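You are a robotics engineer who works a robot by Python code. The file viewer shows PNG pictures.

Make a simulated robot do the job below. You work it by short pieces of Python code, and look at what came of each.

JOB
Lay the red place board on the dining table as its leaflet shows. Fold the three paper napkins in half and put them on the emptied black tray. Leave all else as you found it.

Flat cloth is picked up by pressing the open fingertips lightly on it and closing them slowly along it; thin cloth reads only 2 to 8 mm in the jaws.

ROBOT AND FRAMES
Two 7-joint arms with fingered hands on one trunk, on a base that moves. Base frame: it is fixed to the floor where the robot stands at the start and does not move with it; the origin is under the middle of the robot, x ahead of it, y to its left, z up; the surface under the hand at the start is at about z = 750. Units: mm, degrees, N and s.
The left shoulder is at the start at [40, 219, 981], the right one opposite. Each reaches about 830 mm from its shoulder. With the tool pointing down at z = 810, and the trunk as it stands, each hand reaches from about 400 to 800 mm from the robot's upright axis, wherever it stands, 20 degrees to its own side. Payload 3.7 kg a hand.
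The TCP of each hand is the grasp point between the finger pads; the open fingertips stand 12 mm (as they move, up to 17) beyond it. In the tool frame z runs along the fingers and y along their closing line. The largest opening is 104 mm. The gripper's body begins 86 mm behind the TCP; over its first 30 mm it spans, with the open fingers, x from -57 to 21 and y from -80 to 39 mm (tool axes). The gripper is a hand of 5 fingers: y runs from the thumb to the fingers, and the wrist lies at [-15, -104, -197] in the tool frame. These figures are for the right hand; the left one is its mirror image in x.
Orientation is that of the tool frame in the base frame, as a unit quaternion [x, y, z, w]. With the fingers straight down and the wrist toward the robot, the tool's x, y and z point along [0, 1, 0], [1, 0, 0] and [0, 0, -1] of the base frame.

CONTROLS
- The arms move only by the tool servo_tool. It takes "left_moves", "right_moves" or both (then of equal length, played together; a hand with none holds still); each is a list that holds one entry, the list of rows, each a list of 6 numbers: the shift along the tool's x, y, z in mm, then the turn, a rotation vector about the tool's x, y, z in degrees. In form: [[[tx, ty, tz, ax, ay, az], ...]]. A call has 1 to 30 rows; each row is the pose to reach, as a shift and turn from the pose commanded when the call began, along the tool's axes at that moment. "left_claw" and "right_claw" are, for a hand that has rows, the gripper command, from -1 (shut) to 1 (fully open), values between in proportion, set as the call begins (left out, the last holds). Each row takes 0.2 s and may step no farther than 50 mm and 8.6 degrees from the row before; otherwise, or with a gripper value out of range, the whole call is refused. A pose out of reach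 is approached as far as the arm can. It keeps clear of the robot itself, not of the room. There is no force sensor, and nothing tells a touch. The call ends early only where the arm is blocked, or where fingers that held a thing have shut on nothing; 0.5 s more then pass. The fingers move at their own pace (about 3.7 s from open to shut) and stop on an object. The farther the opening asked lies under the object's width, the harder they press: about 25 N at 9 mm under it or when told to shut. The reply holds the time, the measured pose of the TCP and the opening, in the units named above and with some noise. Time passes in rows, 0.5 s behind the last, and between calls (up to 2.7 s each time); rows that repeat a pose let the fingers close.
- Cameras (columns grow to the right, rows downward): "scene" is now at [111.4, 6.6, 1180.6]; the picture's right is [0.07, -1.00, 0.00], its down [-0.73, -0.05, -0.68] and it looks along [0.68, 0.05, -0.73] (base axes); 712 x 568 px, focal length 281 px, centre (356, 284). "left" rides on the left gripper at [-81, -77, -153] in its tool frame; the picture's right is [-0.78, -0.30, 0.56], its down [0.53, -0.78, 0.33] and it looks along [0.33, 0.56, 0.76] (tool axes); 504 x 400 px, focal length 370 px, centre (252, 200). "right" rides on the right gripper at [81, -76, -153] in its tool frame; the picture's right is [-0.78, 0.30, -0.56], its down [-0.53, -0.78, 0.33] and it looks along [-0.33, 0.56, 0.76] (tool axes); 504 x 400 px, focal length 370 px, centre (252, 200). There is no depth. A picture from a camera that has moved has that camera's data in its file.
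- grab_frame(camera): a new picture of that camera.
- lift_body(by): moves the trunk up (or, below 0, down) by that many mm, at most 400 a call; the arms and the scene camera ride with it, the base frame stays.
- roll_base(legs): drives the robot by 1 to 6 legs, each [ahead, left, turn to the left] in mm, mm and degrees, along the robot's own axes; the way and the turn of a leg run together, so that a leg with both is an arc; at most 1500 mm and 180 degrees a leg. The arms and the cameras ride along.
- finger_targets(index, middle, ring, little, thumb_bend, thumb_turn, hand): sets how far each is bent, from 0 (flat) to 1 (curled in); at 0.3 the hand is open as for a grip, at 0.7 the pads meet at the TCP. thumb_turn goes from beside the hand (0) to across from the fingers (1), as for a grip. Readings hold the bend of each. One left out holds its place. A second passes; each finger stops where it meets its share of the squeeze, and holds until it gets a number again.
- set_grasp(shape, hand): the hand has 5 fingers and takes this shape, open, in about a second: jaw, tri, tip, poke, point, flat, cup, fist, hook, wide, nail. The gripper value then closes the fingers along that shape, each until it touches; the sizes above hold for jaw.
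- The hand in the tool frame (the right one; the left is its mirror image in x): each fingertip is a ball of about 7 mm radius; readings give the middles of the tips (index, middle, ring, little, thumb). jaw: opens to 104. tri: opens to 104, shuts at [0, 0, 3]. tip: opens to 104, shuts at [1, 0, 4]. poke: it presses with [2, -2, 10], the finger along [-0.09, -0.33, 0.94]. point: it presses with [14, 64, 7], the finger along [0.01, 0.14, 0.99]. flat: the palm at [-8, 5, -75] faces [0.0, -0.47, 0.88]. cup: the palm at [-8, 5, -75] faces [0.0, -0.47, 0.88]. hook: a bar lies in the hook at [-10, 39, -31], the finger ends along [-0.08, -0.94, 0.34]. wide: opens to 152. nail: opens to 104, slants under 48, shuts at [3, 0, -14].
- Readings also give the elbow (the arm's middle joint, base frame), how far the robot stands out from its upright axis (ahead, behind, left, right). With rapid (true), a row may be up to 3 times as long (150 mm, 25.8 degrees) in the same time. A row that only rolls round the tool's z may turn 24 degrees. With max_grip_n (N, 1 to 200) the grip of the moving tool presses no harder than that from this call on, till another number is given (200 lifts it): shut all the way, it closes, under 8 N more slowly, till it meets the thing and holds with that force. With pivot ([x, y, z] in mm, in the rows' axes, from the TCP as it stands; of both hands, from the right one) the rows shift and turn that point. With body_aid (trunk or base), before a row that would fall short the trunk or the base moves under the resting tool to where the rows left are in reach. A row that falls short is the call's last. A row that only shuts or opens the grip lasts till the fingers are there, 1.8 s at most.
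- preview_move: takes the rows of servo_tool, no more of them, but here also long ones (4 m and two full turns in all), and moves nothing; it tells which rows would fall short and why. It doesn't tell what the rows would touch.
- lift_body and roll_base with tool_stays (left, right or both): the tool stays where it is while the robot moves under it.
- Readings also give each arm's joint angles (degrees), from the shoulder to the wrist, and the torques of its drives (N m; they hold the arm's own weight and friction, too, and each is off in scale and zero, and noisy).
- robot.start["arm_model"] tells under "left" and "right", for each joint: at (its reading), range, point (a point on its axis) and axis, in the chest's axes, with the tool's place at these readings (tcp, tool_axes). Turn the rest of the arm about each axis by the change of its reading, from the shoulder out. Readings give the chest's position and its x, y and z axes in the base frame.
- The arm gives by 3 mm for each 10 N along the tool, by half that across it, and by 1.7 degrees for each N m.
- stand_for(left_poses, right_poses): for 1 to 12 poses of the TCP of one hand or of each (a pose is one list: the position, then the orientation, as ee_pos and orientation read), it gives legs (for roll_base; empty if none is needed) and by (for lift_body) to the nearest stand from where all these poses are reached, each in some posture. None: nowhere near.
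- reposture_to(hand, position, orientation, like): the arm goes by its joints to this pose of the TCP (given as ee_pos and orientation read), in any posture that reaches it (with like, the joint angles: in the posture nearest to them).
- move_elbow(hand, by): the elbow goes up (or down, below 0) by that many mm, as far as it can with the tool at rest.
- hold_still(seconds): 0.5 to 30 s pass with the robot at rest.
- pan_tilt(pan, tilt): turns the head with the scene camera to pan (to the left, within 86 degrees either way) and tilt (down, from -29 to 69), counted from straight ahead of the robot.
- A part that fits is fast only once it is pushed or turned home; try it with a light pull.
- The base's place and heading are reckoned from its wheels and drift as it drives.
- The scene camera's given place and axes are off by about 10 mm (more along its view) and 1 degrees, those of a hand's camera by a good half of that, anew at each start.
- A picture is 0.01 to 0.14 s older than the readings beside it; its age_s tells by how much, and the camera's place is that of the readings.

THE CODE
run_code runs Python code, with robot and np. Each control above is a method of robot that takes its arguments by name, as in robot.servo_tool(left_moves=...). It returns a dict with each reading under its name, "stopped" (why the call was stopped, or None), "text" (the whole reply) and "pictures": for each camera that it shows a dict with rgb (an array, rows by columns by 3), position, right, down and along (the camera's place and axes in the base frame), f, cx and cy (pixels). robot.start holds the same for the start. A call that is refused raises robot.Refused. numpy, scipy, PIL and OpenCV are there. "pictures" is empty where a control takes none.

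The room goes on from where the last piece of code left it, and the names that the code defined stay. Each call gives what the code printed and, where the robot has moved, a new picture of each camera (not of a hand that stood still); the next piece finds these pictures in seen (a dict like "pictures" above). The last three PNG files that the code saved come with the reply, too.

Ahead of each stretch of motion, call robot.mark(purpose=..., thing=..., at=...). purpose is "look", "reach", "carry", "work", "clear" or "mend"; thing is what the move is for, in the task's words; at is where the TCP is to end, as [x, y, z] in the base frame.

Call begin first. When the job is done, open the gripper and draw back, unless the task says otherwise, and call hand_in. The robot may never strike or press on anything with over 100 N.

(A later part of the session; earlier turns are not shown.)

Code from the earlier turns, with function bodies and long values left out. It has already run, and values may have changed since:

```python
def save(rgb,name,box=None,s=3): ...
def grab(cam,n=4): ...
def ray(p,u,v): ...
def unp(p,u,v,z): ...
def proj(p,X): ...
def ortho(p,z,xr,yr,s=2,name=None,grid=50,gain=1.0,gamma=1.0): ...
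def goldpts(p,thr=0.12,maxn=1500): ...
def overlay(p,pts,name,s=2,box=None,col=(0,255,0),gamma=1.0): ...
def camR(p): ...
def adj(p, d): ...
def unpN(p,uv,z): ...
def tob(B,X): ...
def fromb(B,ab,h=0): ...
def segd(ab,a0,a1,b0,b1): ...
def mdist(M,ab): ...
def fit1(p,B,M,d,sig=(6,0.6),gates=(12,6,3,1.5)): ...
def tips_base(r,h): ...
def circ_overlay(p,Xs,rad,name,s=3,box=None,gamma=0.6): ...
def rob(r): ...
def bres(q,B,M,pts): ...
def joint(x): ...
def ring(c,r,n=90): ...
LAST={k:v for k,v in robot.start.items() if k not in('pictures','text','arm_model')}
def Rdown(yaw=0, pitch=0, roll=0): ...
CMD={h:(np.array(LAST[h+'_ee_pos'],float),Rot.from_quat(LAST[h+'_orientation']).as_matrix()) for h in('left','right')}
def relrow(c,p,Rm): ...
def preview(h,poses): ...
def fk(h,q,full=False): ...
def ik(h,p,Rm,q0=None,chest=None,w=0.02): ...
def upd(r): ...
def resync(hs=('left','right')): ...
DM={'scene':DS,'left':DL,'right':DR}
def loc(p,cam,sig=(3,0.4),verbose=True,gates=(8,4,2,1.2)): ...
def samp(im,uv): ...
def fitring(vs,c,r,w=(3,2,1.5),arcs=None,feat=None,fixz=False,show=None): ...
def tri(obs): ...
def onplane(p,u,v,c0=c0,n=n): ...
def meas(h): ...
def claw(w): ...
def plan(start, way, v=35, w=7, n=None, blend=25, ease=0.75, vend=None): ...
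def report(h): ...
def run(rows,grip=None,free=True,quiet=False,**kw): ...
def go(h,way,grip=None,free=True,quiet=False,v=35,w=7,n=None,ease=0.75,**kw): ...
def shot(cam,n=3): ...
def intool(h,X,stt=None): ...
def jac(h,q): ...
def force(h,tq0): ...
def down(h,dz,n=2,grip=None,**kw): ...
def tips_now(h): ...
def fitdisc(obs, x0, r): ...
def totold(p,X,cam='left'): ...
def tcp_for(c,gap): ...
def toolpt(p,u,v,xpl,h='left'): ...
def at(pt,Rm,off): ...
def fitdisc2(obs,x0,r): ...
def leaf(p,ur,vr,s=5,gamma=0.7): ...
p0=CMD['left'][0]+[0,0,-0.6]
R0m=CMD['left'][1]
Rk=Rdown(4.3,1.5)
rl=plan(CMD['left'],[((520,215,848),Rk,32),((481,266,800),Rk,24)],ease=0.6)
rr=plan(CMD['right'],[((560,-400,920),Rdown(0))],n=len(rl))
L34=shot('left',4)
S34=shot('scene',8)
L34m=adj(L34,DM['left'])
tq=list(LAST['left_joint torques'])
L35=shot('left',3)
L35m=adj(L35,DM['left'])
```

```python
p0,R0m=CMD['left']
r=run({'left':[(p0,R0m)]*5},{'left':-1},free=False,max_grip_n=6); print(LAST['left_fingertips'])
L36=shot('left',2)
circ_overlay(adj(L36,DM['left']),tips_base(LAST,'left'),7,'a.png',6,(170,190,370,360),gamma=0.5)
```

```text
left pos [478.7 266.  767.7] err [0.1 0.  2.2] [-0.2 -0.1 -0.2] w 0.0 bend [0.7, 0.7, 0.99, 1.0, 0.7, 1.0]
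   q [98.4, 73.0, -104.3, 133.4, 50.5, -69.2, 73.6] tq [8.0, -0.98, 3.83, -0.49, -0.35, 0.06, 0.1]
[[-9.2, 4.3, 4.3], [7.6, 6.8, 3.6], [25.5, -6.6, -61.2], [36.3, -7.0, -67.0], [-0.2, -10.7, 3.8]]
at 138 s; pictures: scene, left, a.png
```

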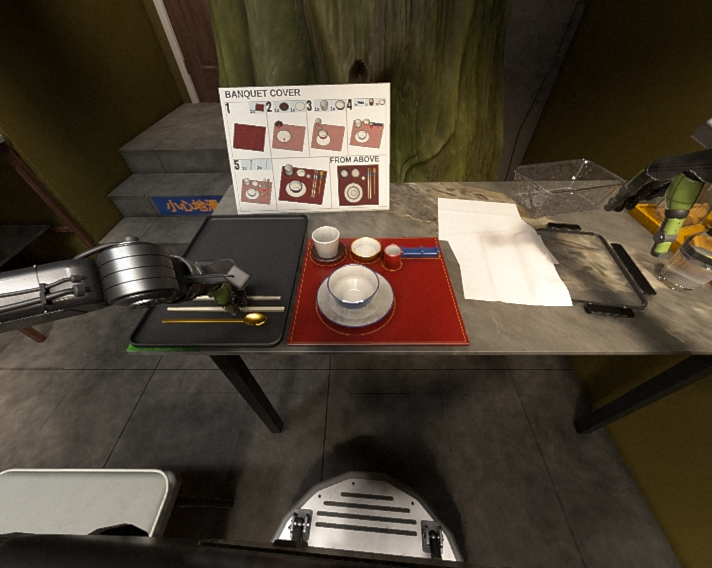

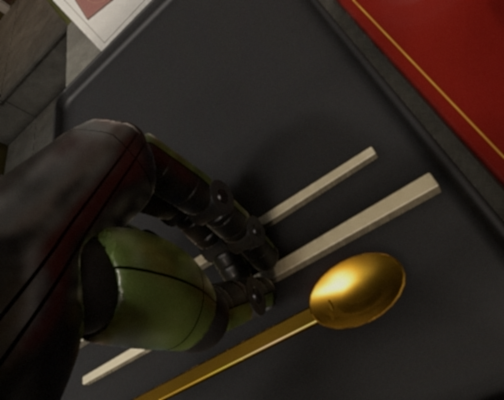

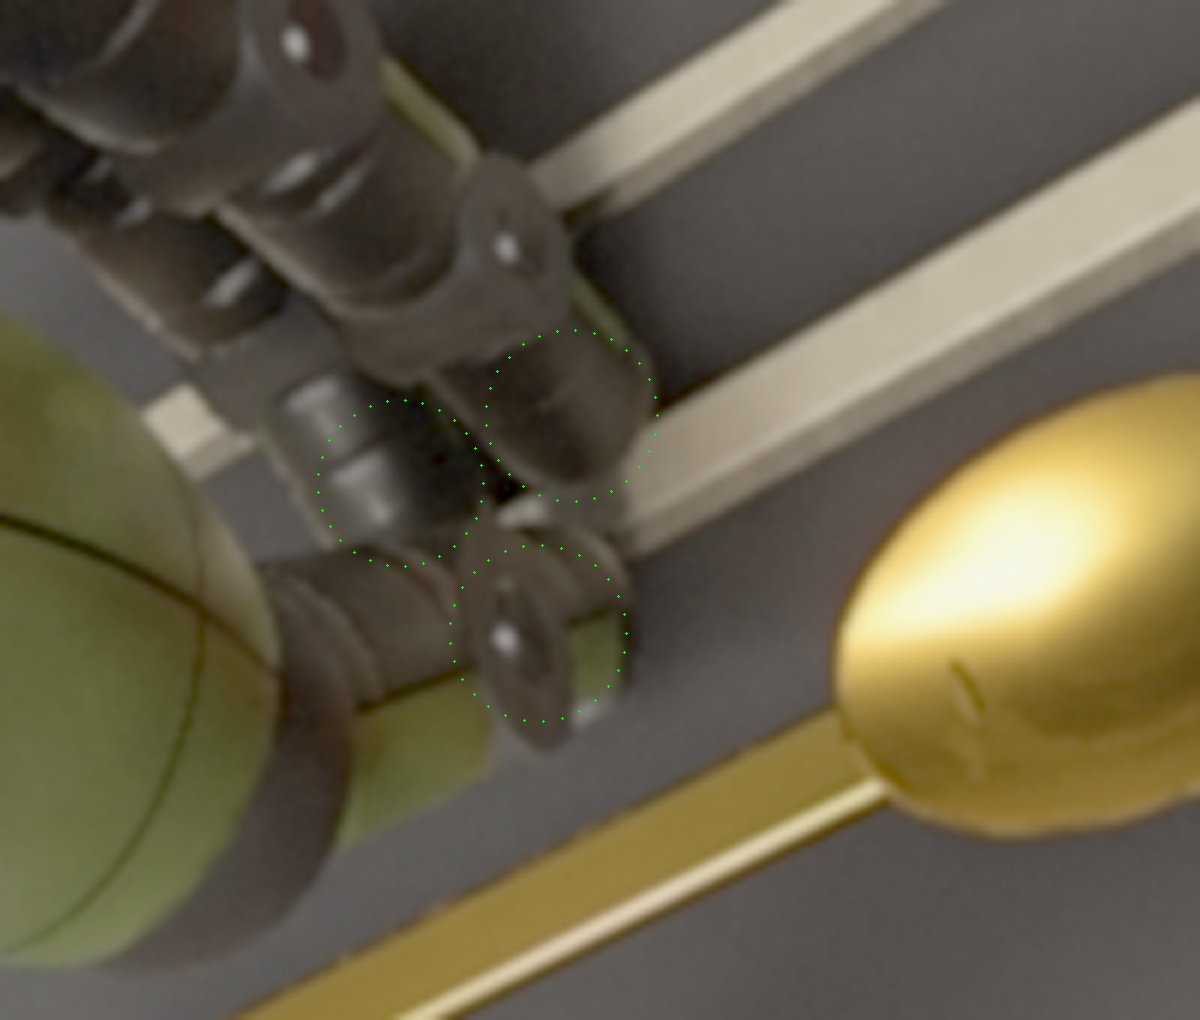

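```python
robot.mark(purpose='carry',thing='near chopstick',at=[561,-79,777])
p0,R0m=CMD['left']
r=run({'left':[(p0+[0,0,dz],R0m) for dz in(3,8,16,24,30)]}); print(LAST['left_fingertips'])
L37=shot('left',3)
circ_overlay(adj(L37,DM['left']),tips_base(LAST,'left'),7,'a.png',6,(170,190,370,360),gamma=0.5)
```

```text
left pos [478.3 266.1 795.1] err [-0.3  0.1 -0.4] [-0.1 -0.  -0. ] w 0.0 bend [0.71, 0.71, 0.99, 1.0, 0.7, 1.0]
   q [101.5, 73.3, -101.3, 133.7, 56.2, -72.2, 70.9] tq [9.5, -1.26, 5.62, -0.72, -0.74, 0.33, 0.21]
[[-9.1, 2.7, 4.0], [8.8, 4.0, 3.7], [25.7, -4.7, -62.4], [36.0, -6.4, -66.2], [-0.6, -4.8, 2.4]]
at 140 s; pictures: scene, left, a.png
```

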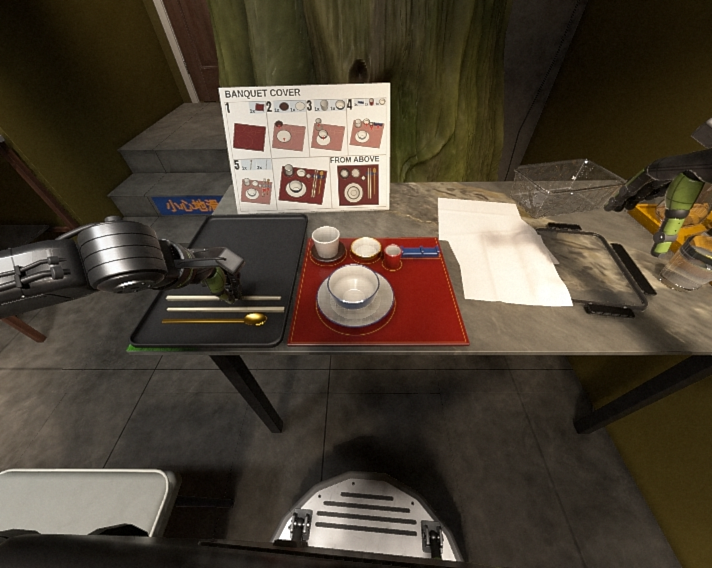

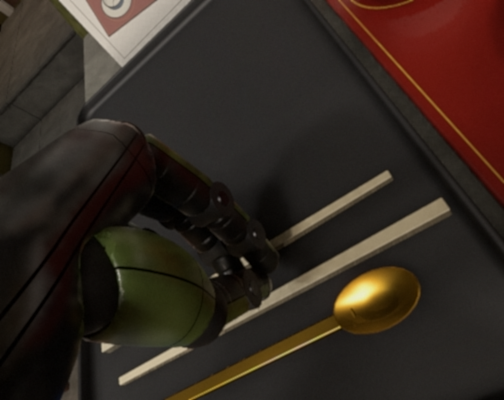

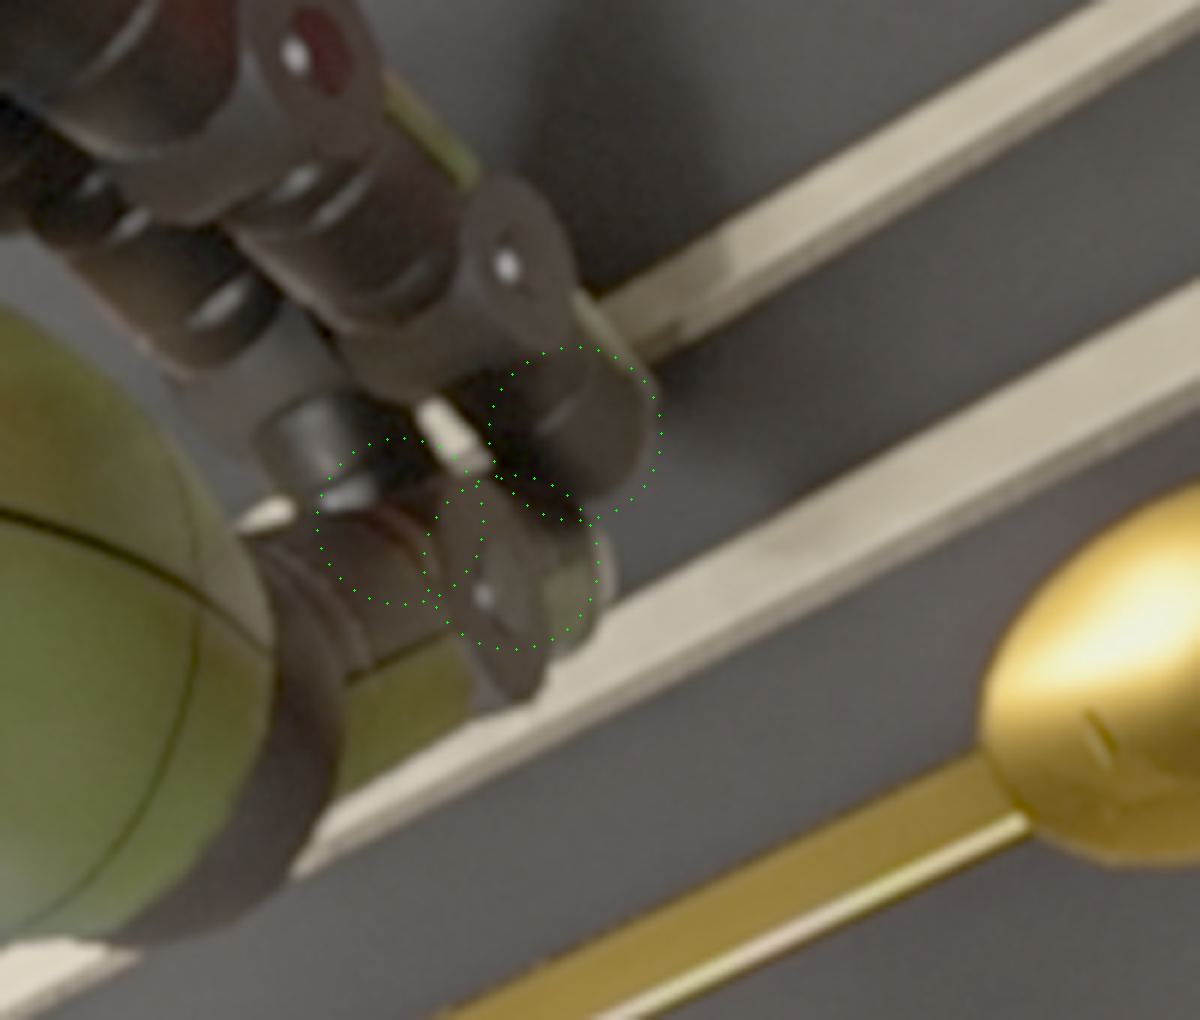

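```python
robot.mark(purpose='mend',thing='near chopstick',at=[476,266,760])
r=robot.set_grasp(shape='nail',hand='left'); upd(r); print(LAST['left_fingertips'],LAST['left_width'],LAST['left_bend'])
Rk=Rdown(4.3)
r=run({'left':plan(CMD['left'],[((476,266,782),Rk)],n=14)},{'left':claw(18)},max_grip_n=200); print(LAST['left_fingertips'])
L38=shot('left',4); L38m=adj(L38,DM['left']); S38=shot('scene',6); S38c=loc(S38,'scene')
circ_overlay(L38m,tips_base(LAST,'left'),7,'a.png',5,(120,150,370,380),gamma=0.5)
ortho(L38m,762.5,(420,540),(160,420),5,'b.png',gamma=0.6)
```

```text
[[-1.7, 57.6, 3.0], [8.3, -4.6, -46.0], [25.3, -7.9, -57.9], [36.4, -6.9, -63.5], [0.0, -57.4, 1.4]] 98.3 [0.31, 0.92, 0.96, 0.97, 0.35, 0.98]
left pos [476.  265.8 781.7] err [ 0.  -0.2 -0.3] [-0.1  0.1 -0. ] w 19.1 bend [0.72, 0.93, 0.95, 0.96, 0.5, 1.0]
   q [99.9, 72.9, -101.9, 133.0, 55.8, -71.6, 71.1] tq [10.52, -0.84, 5.95, -0.32, -0.68, 0.37, 0.12]
[[-2.8, 16.5, -13.7], [8.7, -5.1, -46.7], [25.3, -7.2, -55.1], [36.1, -8.6, -61.3], [-3.5, -17.4, -15.2]]
scene 303 0.3 [ 0.03 -1.    0.75 -0.08  0.01  0.06]
at 145 s; pictures: scene, left, a.png, b.png
```

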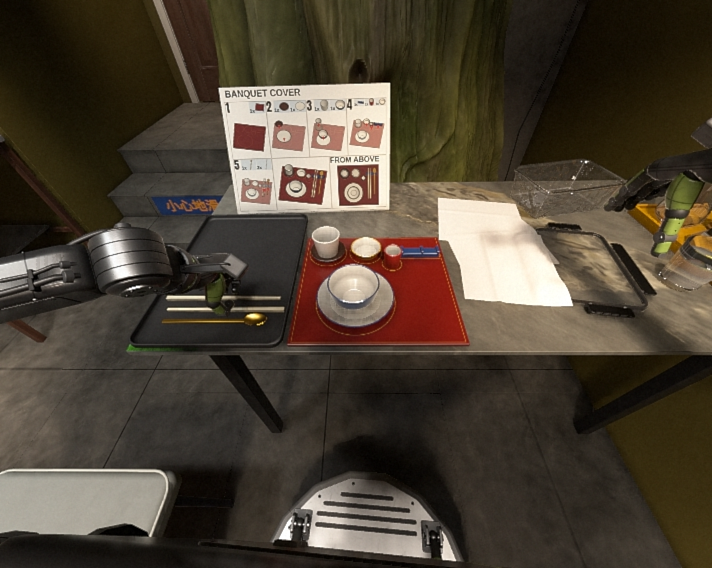

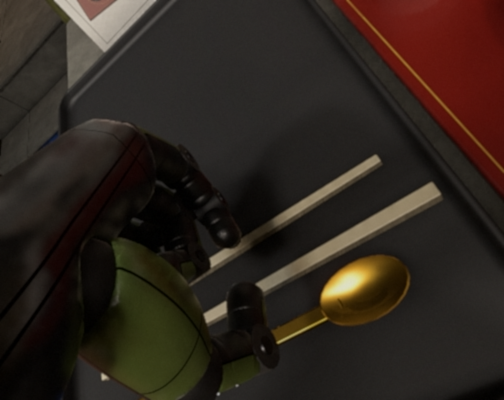

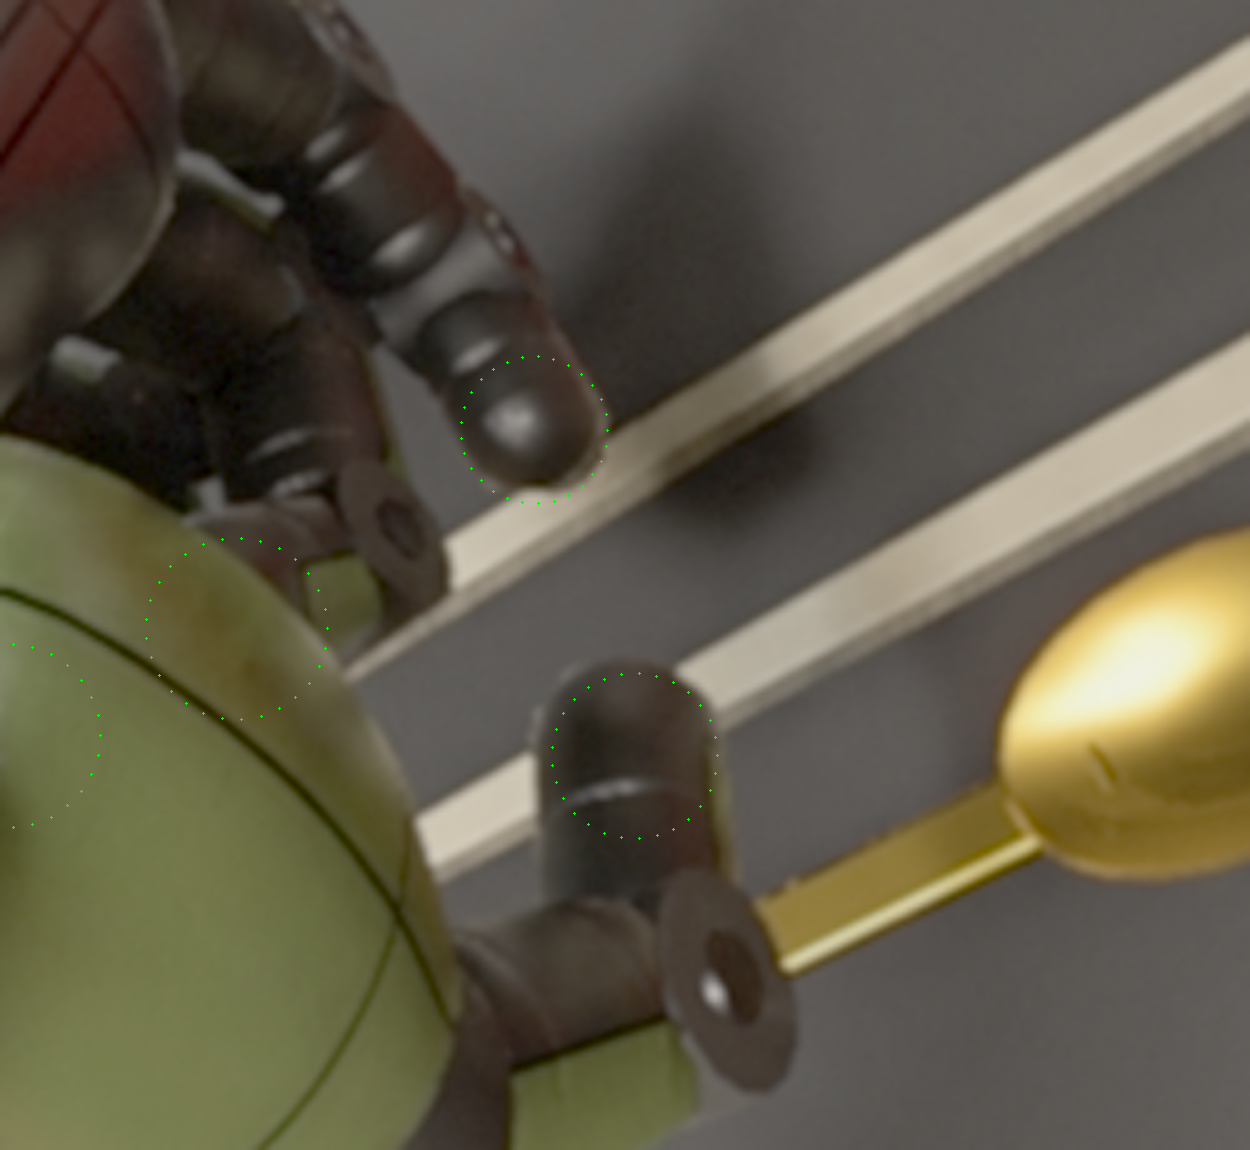

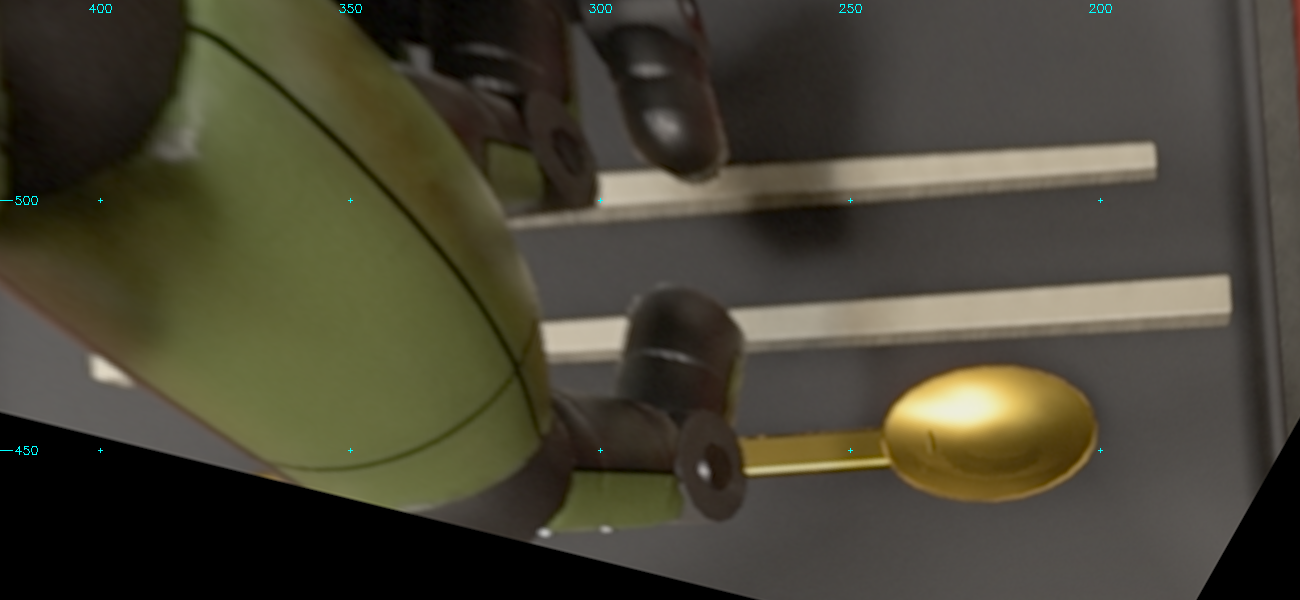

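```python
for xp in (-9,-11,-13): print(xp,'thIP',toolpt(L38,265.4,346,xp),'idxDIP',toolpt(L38,220.6,197,xp),'idxPIP',toolpt(L38,189,156,xp))
circ_overlay(S38c,tips_base(LAST,'left'),7,'a.png',12,(180,250,280,340),gamma=0.5)
save(255*(L38['rgb']/255)**0.45,'b.png',(100,110,330,400),4)
```

```text
-9 thIP [ -9.  -38.8 -21.7] idxDIP [ -9.   34.  -18.9] idxPIP [ -9.   51.8 -36.1]
-11 thIP [-11.  -39.7 -25.2] idxDIP [-11.   31.  -22.6] idxPIP [-11.   48.3 -39.2]
-13 thIP [-13.  -40.6 -28.8] idxDIP [-13.   28.  -26.2] idxPIP [-13.   44.9 -42.4]
at 145 s; pictures: a.png, b.png
```

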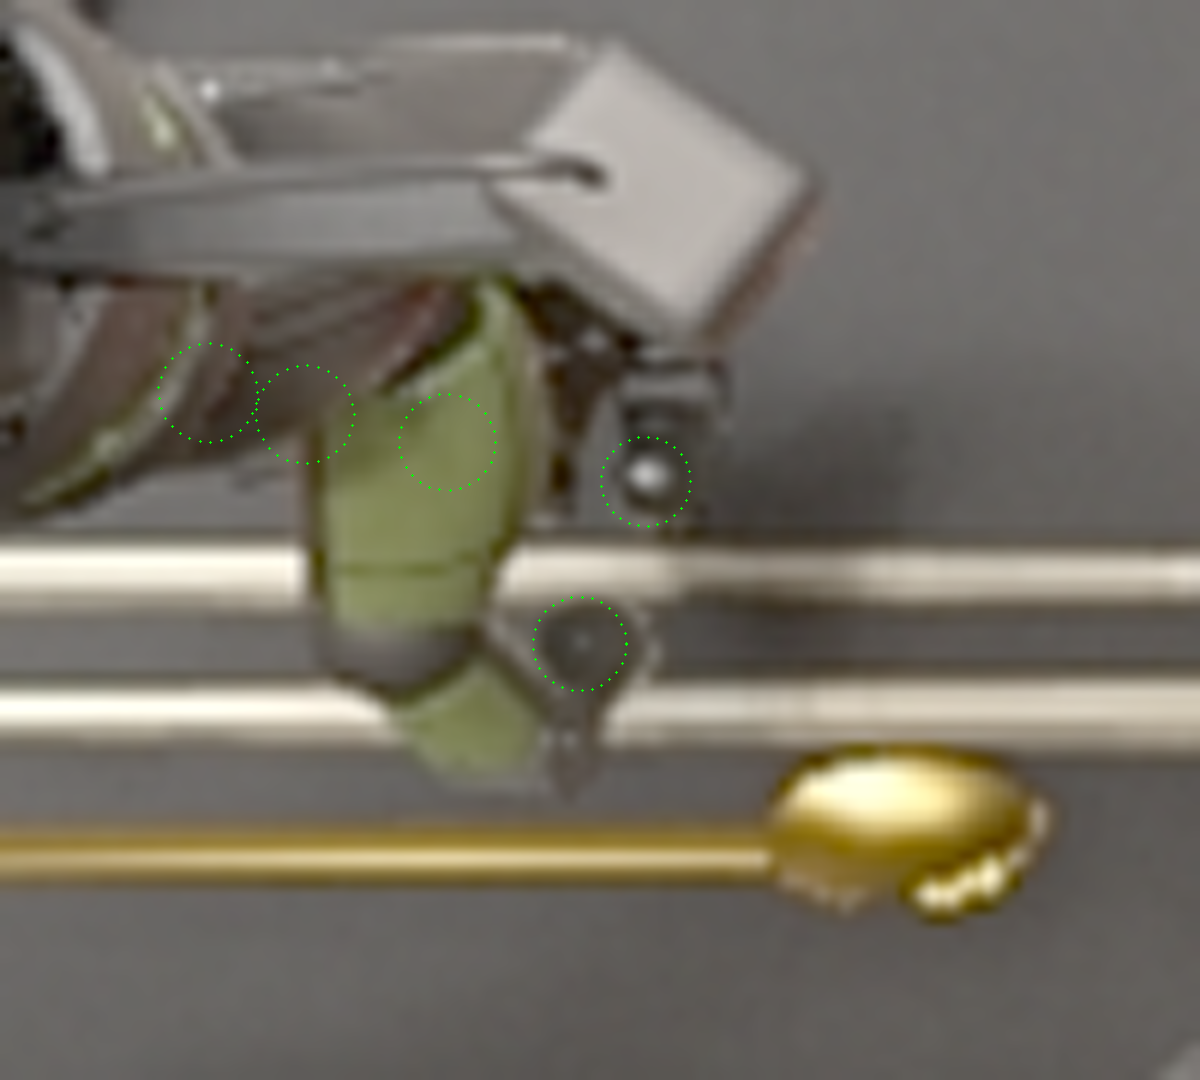

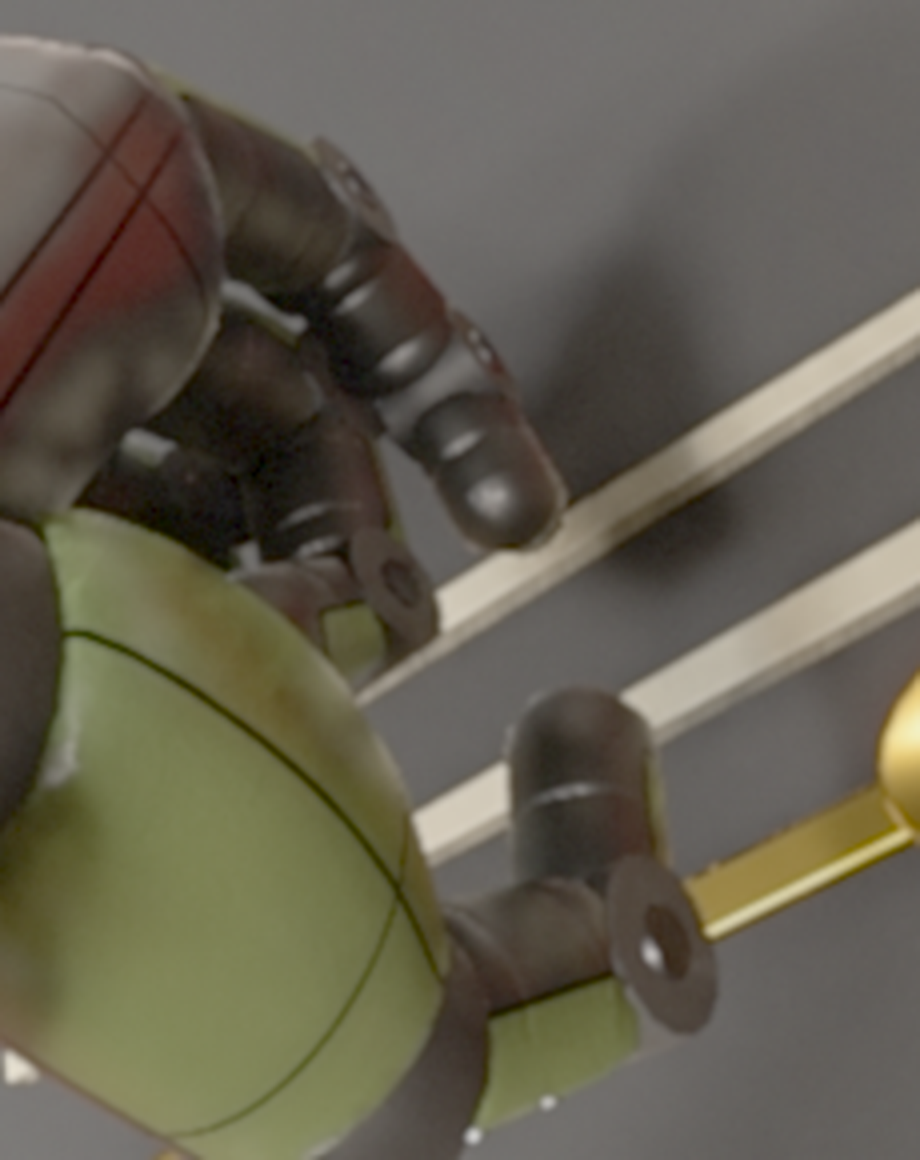

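```python
Rk=Rdown(3.8)
tq=list(LAST['left_joint torques'])
r=go('left',[((474.3,277,764),Rk,10),((474.3,277,749),Rk,5)],grip=claw(13),free=False); print(force('left',tq),LAST['left_fingertips'])
L39=shot('left',3); L39m=adj(L39,DM['left'])
circ_overlay(L39m,tips_base(LAST,'left'),7,'a.png',5,(120,150,370,380),gamma=0.5)
```

```text
left pos [474.4 276.7 750. ] err [ 0.1 -0.3  1. ] [-0.1  0.1  0. ] w 13.7 bend [0.73, 0.93, 0.95, 0.96, 0.5, 1.0]
   q [95.1, 74.8, -104.0, 132.3, 49.8, -67.0, 71.3] tq [7.58, -1.25, 4.35, -0.08, -0.36, 0.24, 0.21]
[-0.78855895  0.52385559  5.40880092] [[-3.0, 14.3, -14.2], [8.7, -5.1, -46.7], [25.3, -7.2, -55.1], [37.1, -8.4, -62.1], [-3.6, -14.3, -14.7]]
at 147 s; pictures: scene, left, a.png
```

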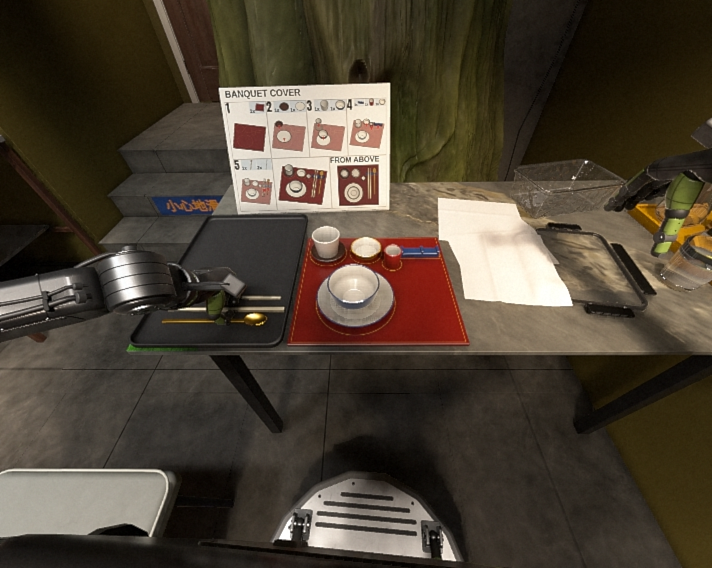

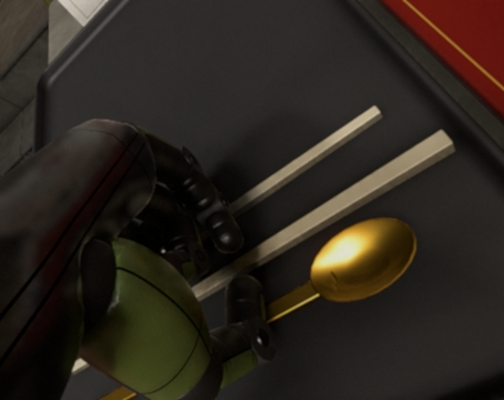

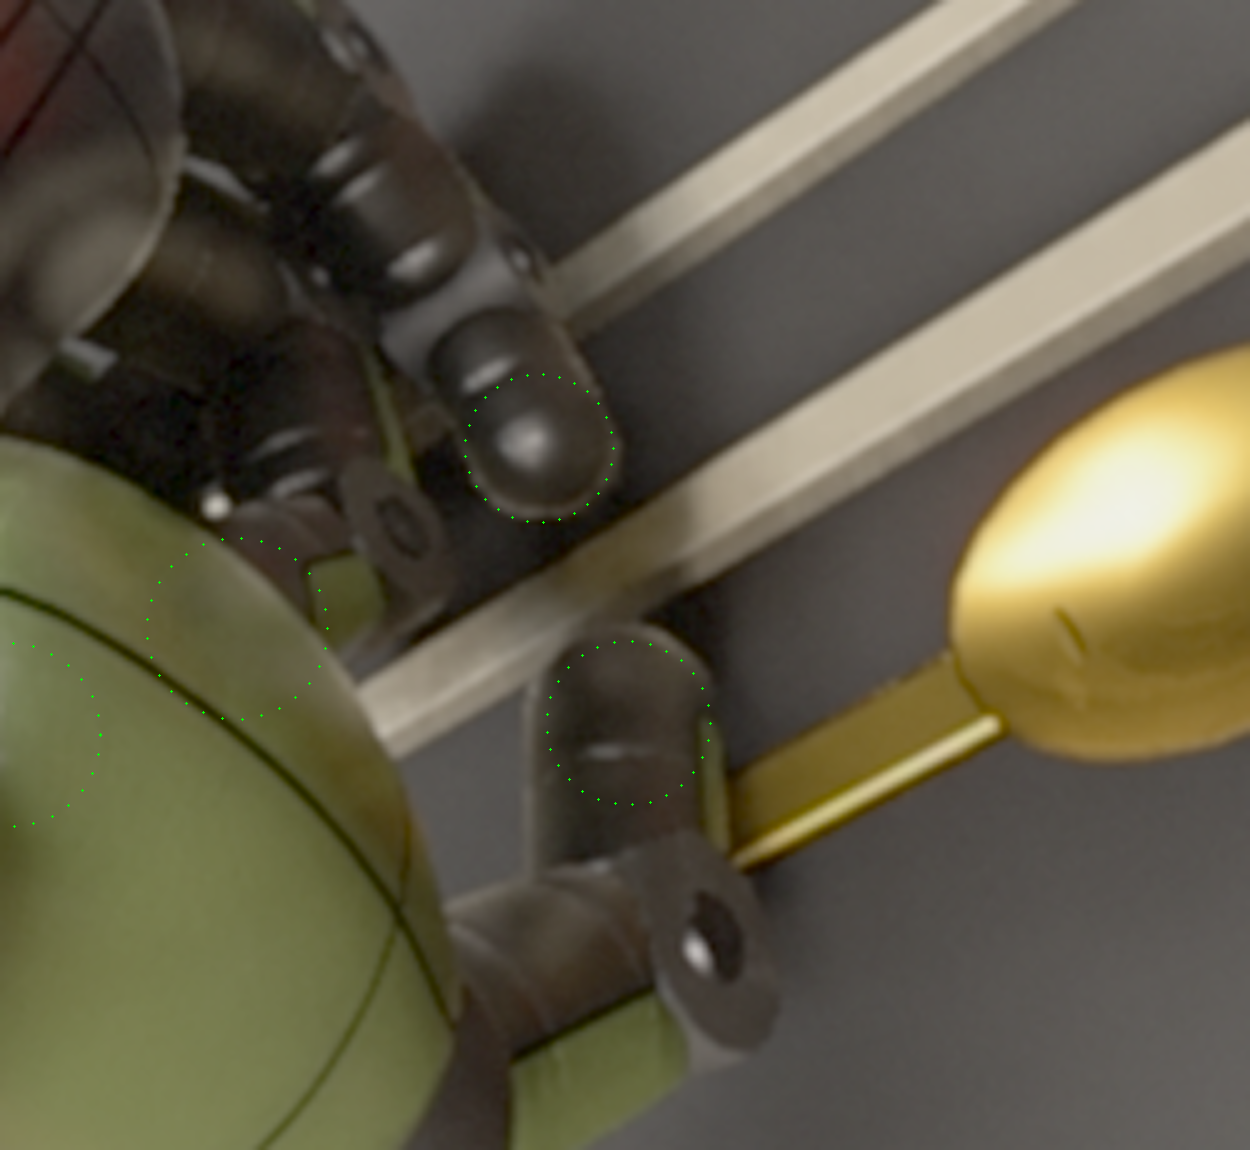

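```python
p0,R0m=CMD['left']; p0=p0+[0,0,-1]
r=run({'left':[(p0,R0m)]*5},{'left':-1},free=False,max_grip_n=5); print(LAST['left_fingertips'])
L40=shot('left',2)
circ_overlay(adj(L40,DM['left']),tips_base(LAST,'left'),7,'a.png',5,(120,150,370,380),gamma=0.5)
```

```text
left pos [475.3 277.3 750.8] err [1.  0.3 2.8] [-0.1 -0.2  0.1] w 2.0 bend [0.75, 0.99, 1.0, 1.0, 0.5, 1.0]
   q [95.2, 74.9, -103.9, 132.3, 49.7, -66.9, 71.2] tq [6.97, -0.79, 3.04, 0.16, 0.1, 0.02, 0.05]
[[-3.5, 7.0, -13.1], [9.1, -3.7, -55.5], [24.8, -5.1, -62.8], [35.1, -7.1, -68.2], [-2.8, -9.9, -15.3]]
at 149 s; pictures: scene, left, a.png
```

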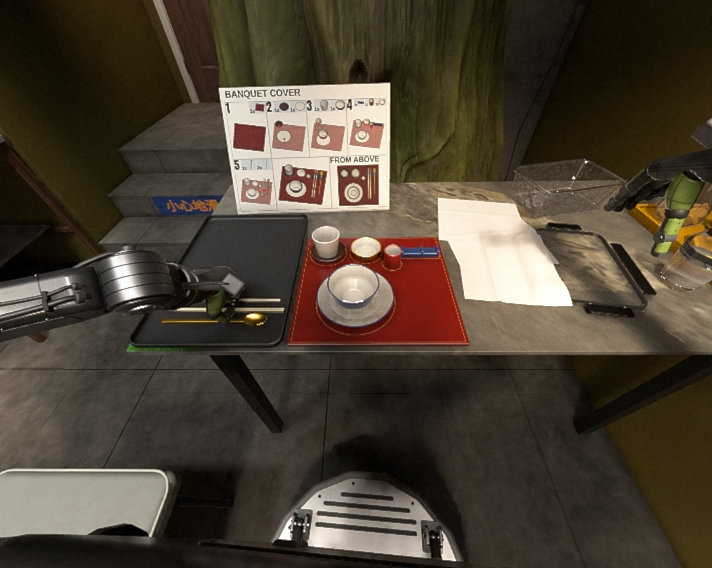

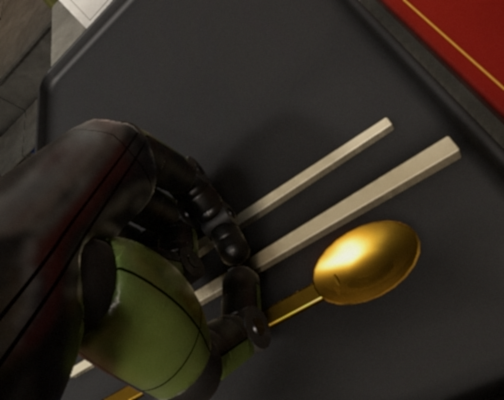

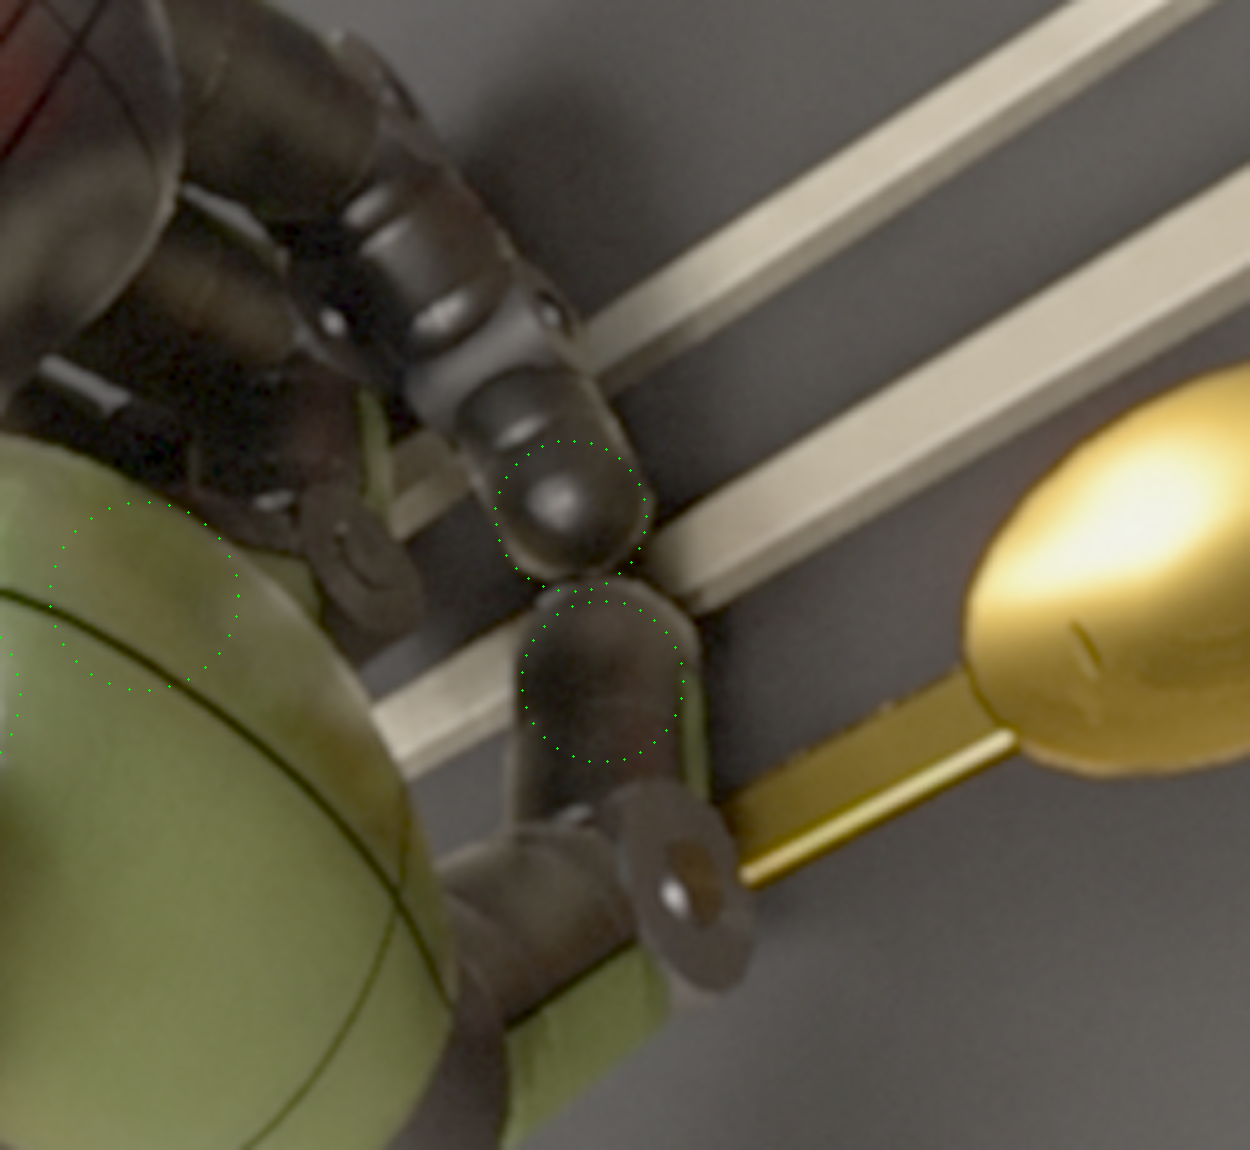

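```python
p0,R0m=CMD['left']
r=run({'left':[(p0+[0,0,dz],R0m) for dz in(4,10,16)]}); print(LAST['left_fingertips'])
L41=shot('left',2)
circ_overlay(adj(L41,DM['left']),tips_base(LAST,'left'),7,'a.png',5,(120,150,370,380),gamma=0.5)
```

```text
left pos [473.9 276.4 763.6] err [-0.4 -0.6 -0.4] [-0.1  0.2  0. ] w 1.2 bend [0.75, 1.0, 1.0, 1.0, 0.5, 1.0]
   q [96.7, 75.0, -102.4, 132.6, 52.9, -68.7, 69.8] tq [10.49, -1.42, 5.62, -0.76, -0.64, 0.26, 0.11]
[[-3.5, 7.0, -13.1], [9.6, -2.0, -56.6], [24.8, -6.0, -63.9], [37.2, -6.8, -69.1], [-1.5, -10.4, -14.7]]
at 150 s; pictures: scene, left, a.png
```

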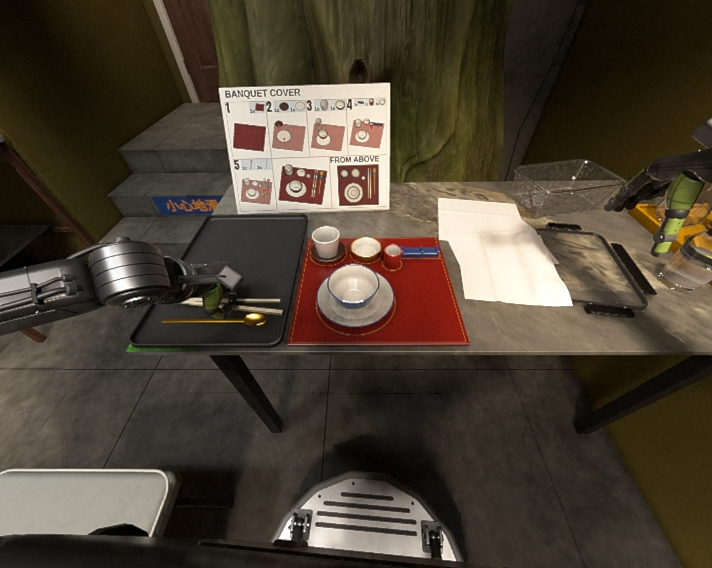

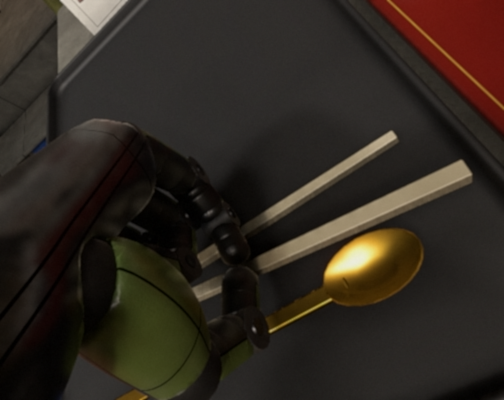

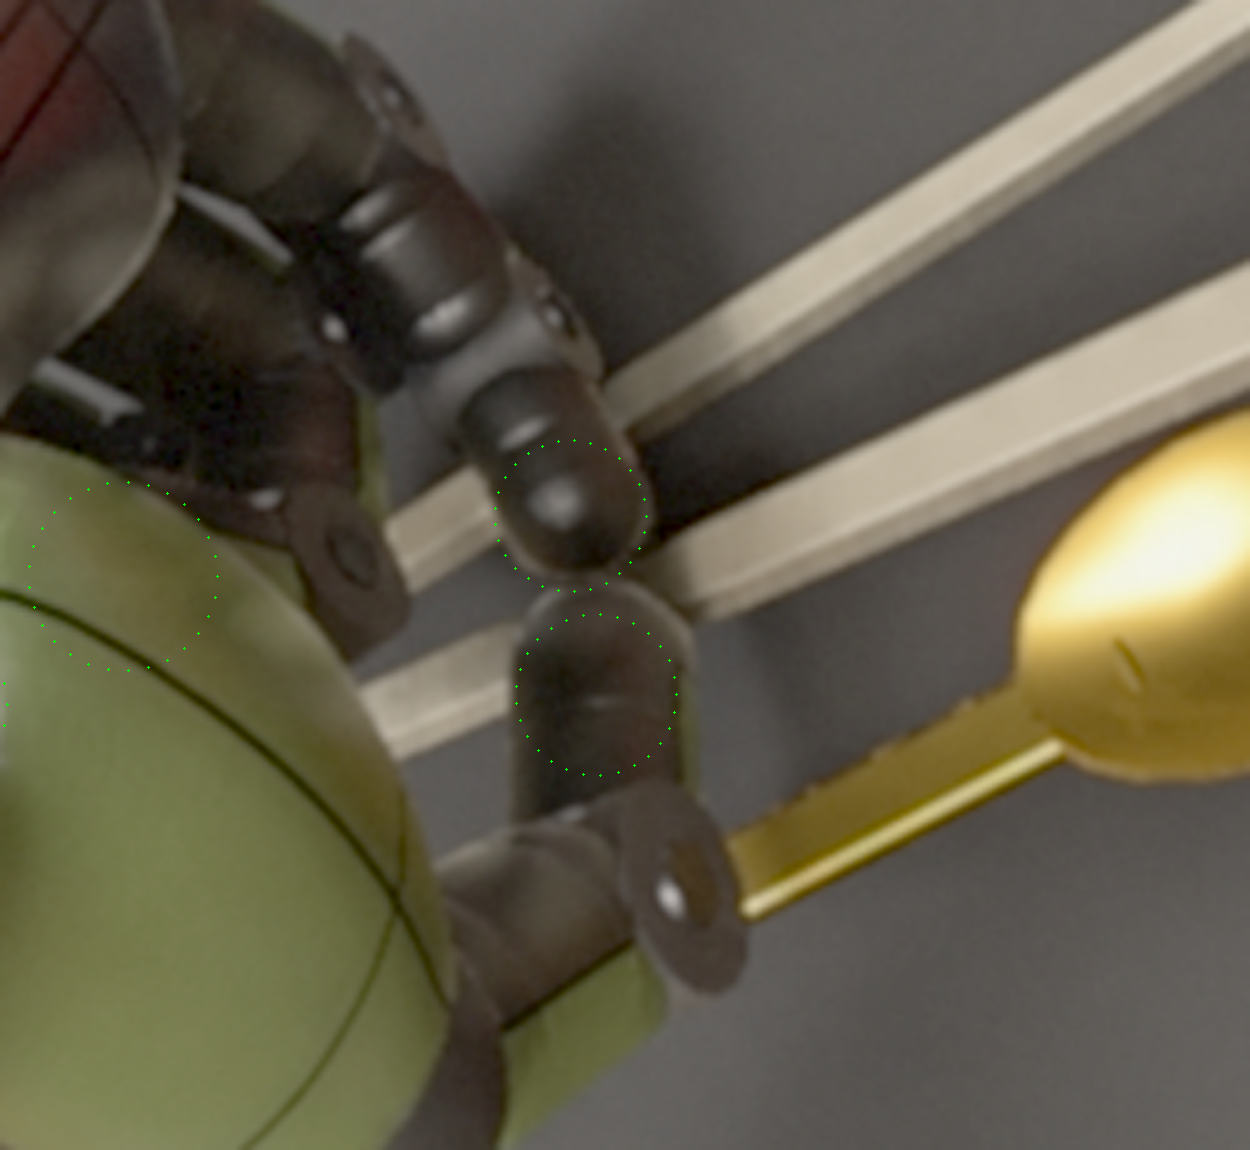

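```python
robot.mark(purpose='carry',thing='near chopstick',at=[561,-79,760])
p0,R0m=CMD['left']
r=run({'left':[(p0+[0,0,dz],R0m) for dz in(6,14,22,28)]}); print(LAST['left_fingertips'])
L42=shot('left',3); S42=shot('scene',6); S42c=loc(S42,'scene'); L42m=adj(L42,DM['left'])
save(255*(S42['rgb']/255)**0.7,'a.png',(140,260,310,345),8)
save(255*(L42['rgb']/255)**0.5,'b.png',(40,100,504,400),3)
```

```text
left pos [474.3 276.8 791.9] err [ 0.1 -0.   0. ] [0.  0.1 0. ] w 1.2 bend [0.75, 1.0, 1.0, 1.0, 0.5, 1.0]
   q [99.8, 75.3, -99.3, 132.8, 58.4, -71.8, 67.0] tq [9.93, -0.82, 5.69, -0.91, -0.61, 0.42, 0.11]
[[-3.5, 7.0, -13.1], [9.6, -2.0, -56.6], [24.8, -6.0, -63.9], [37.2, -6.8, -69.1], [-1.5, -10.4, -14.7]]
scene 305 0.31 [ 0.13 -0.93  0.67 -0.08 -0.01  0.06]
at 151 s; pictures: scene, left, a.png, b.png
```

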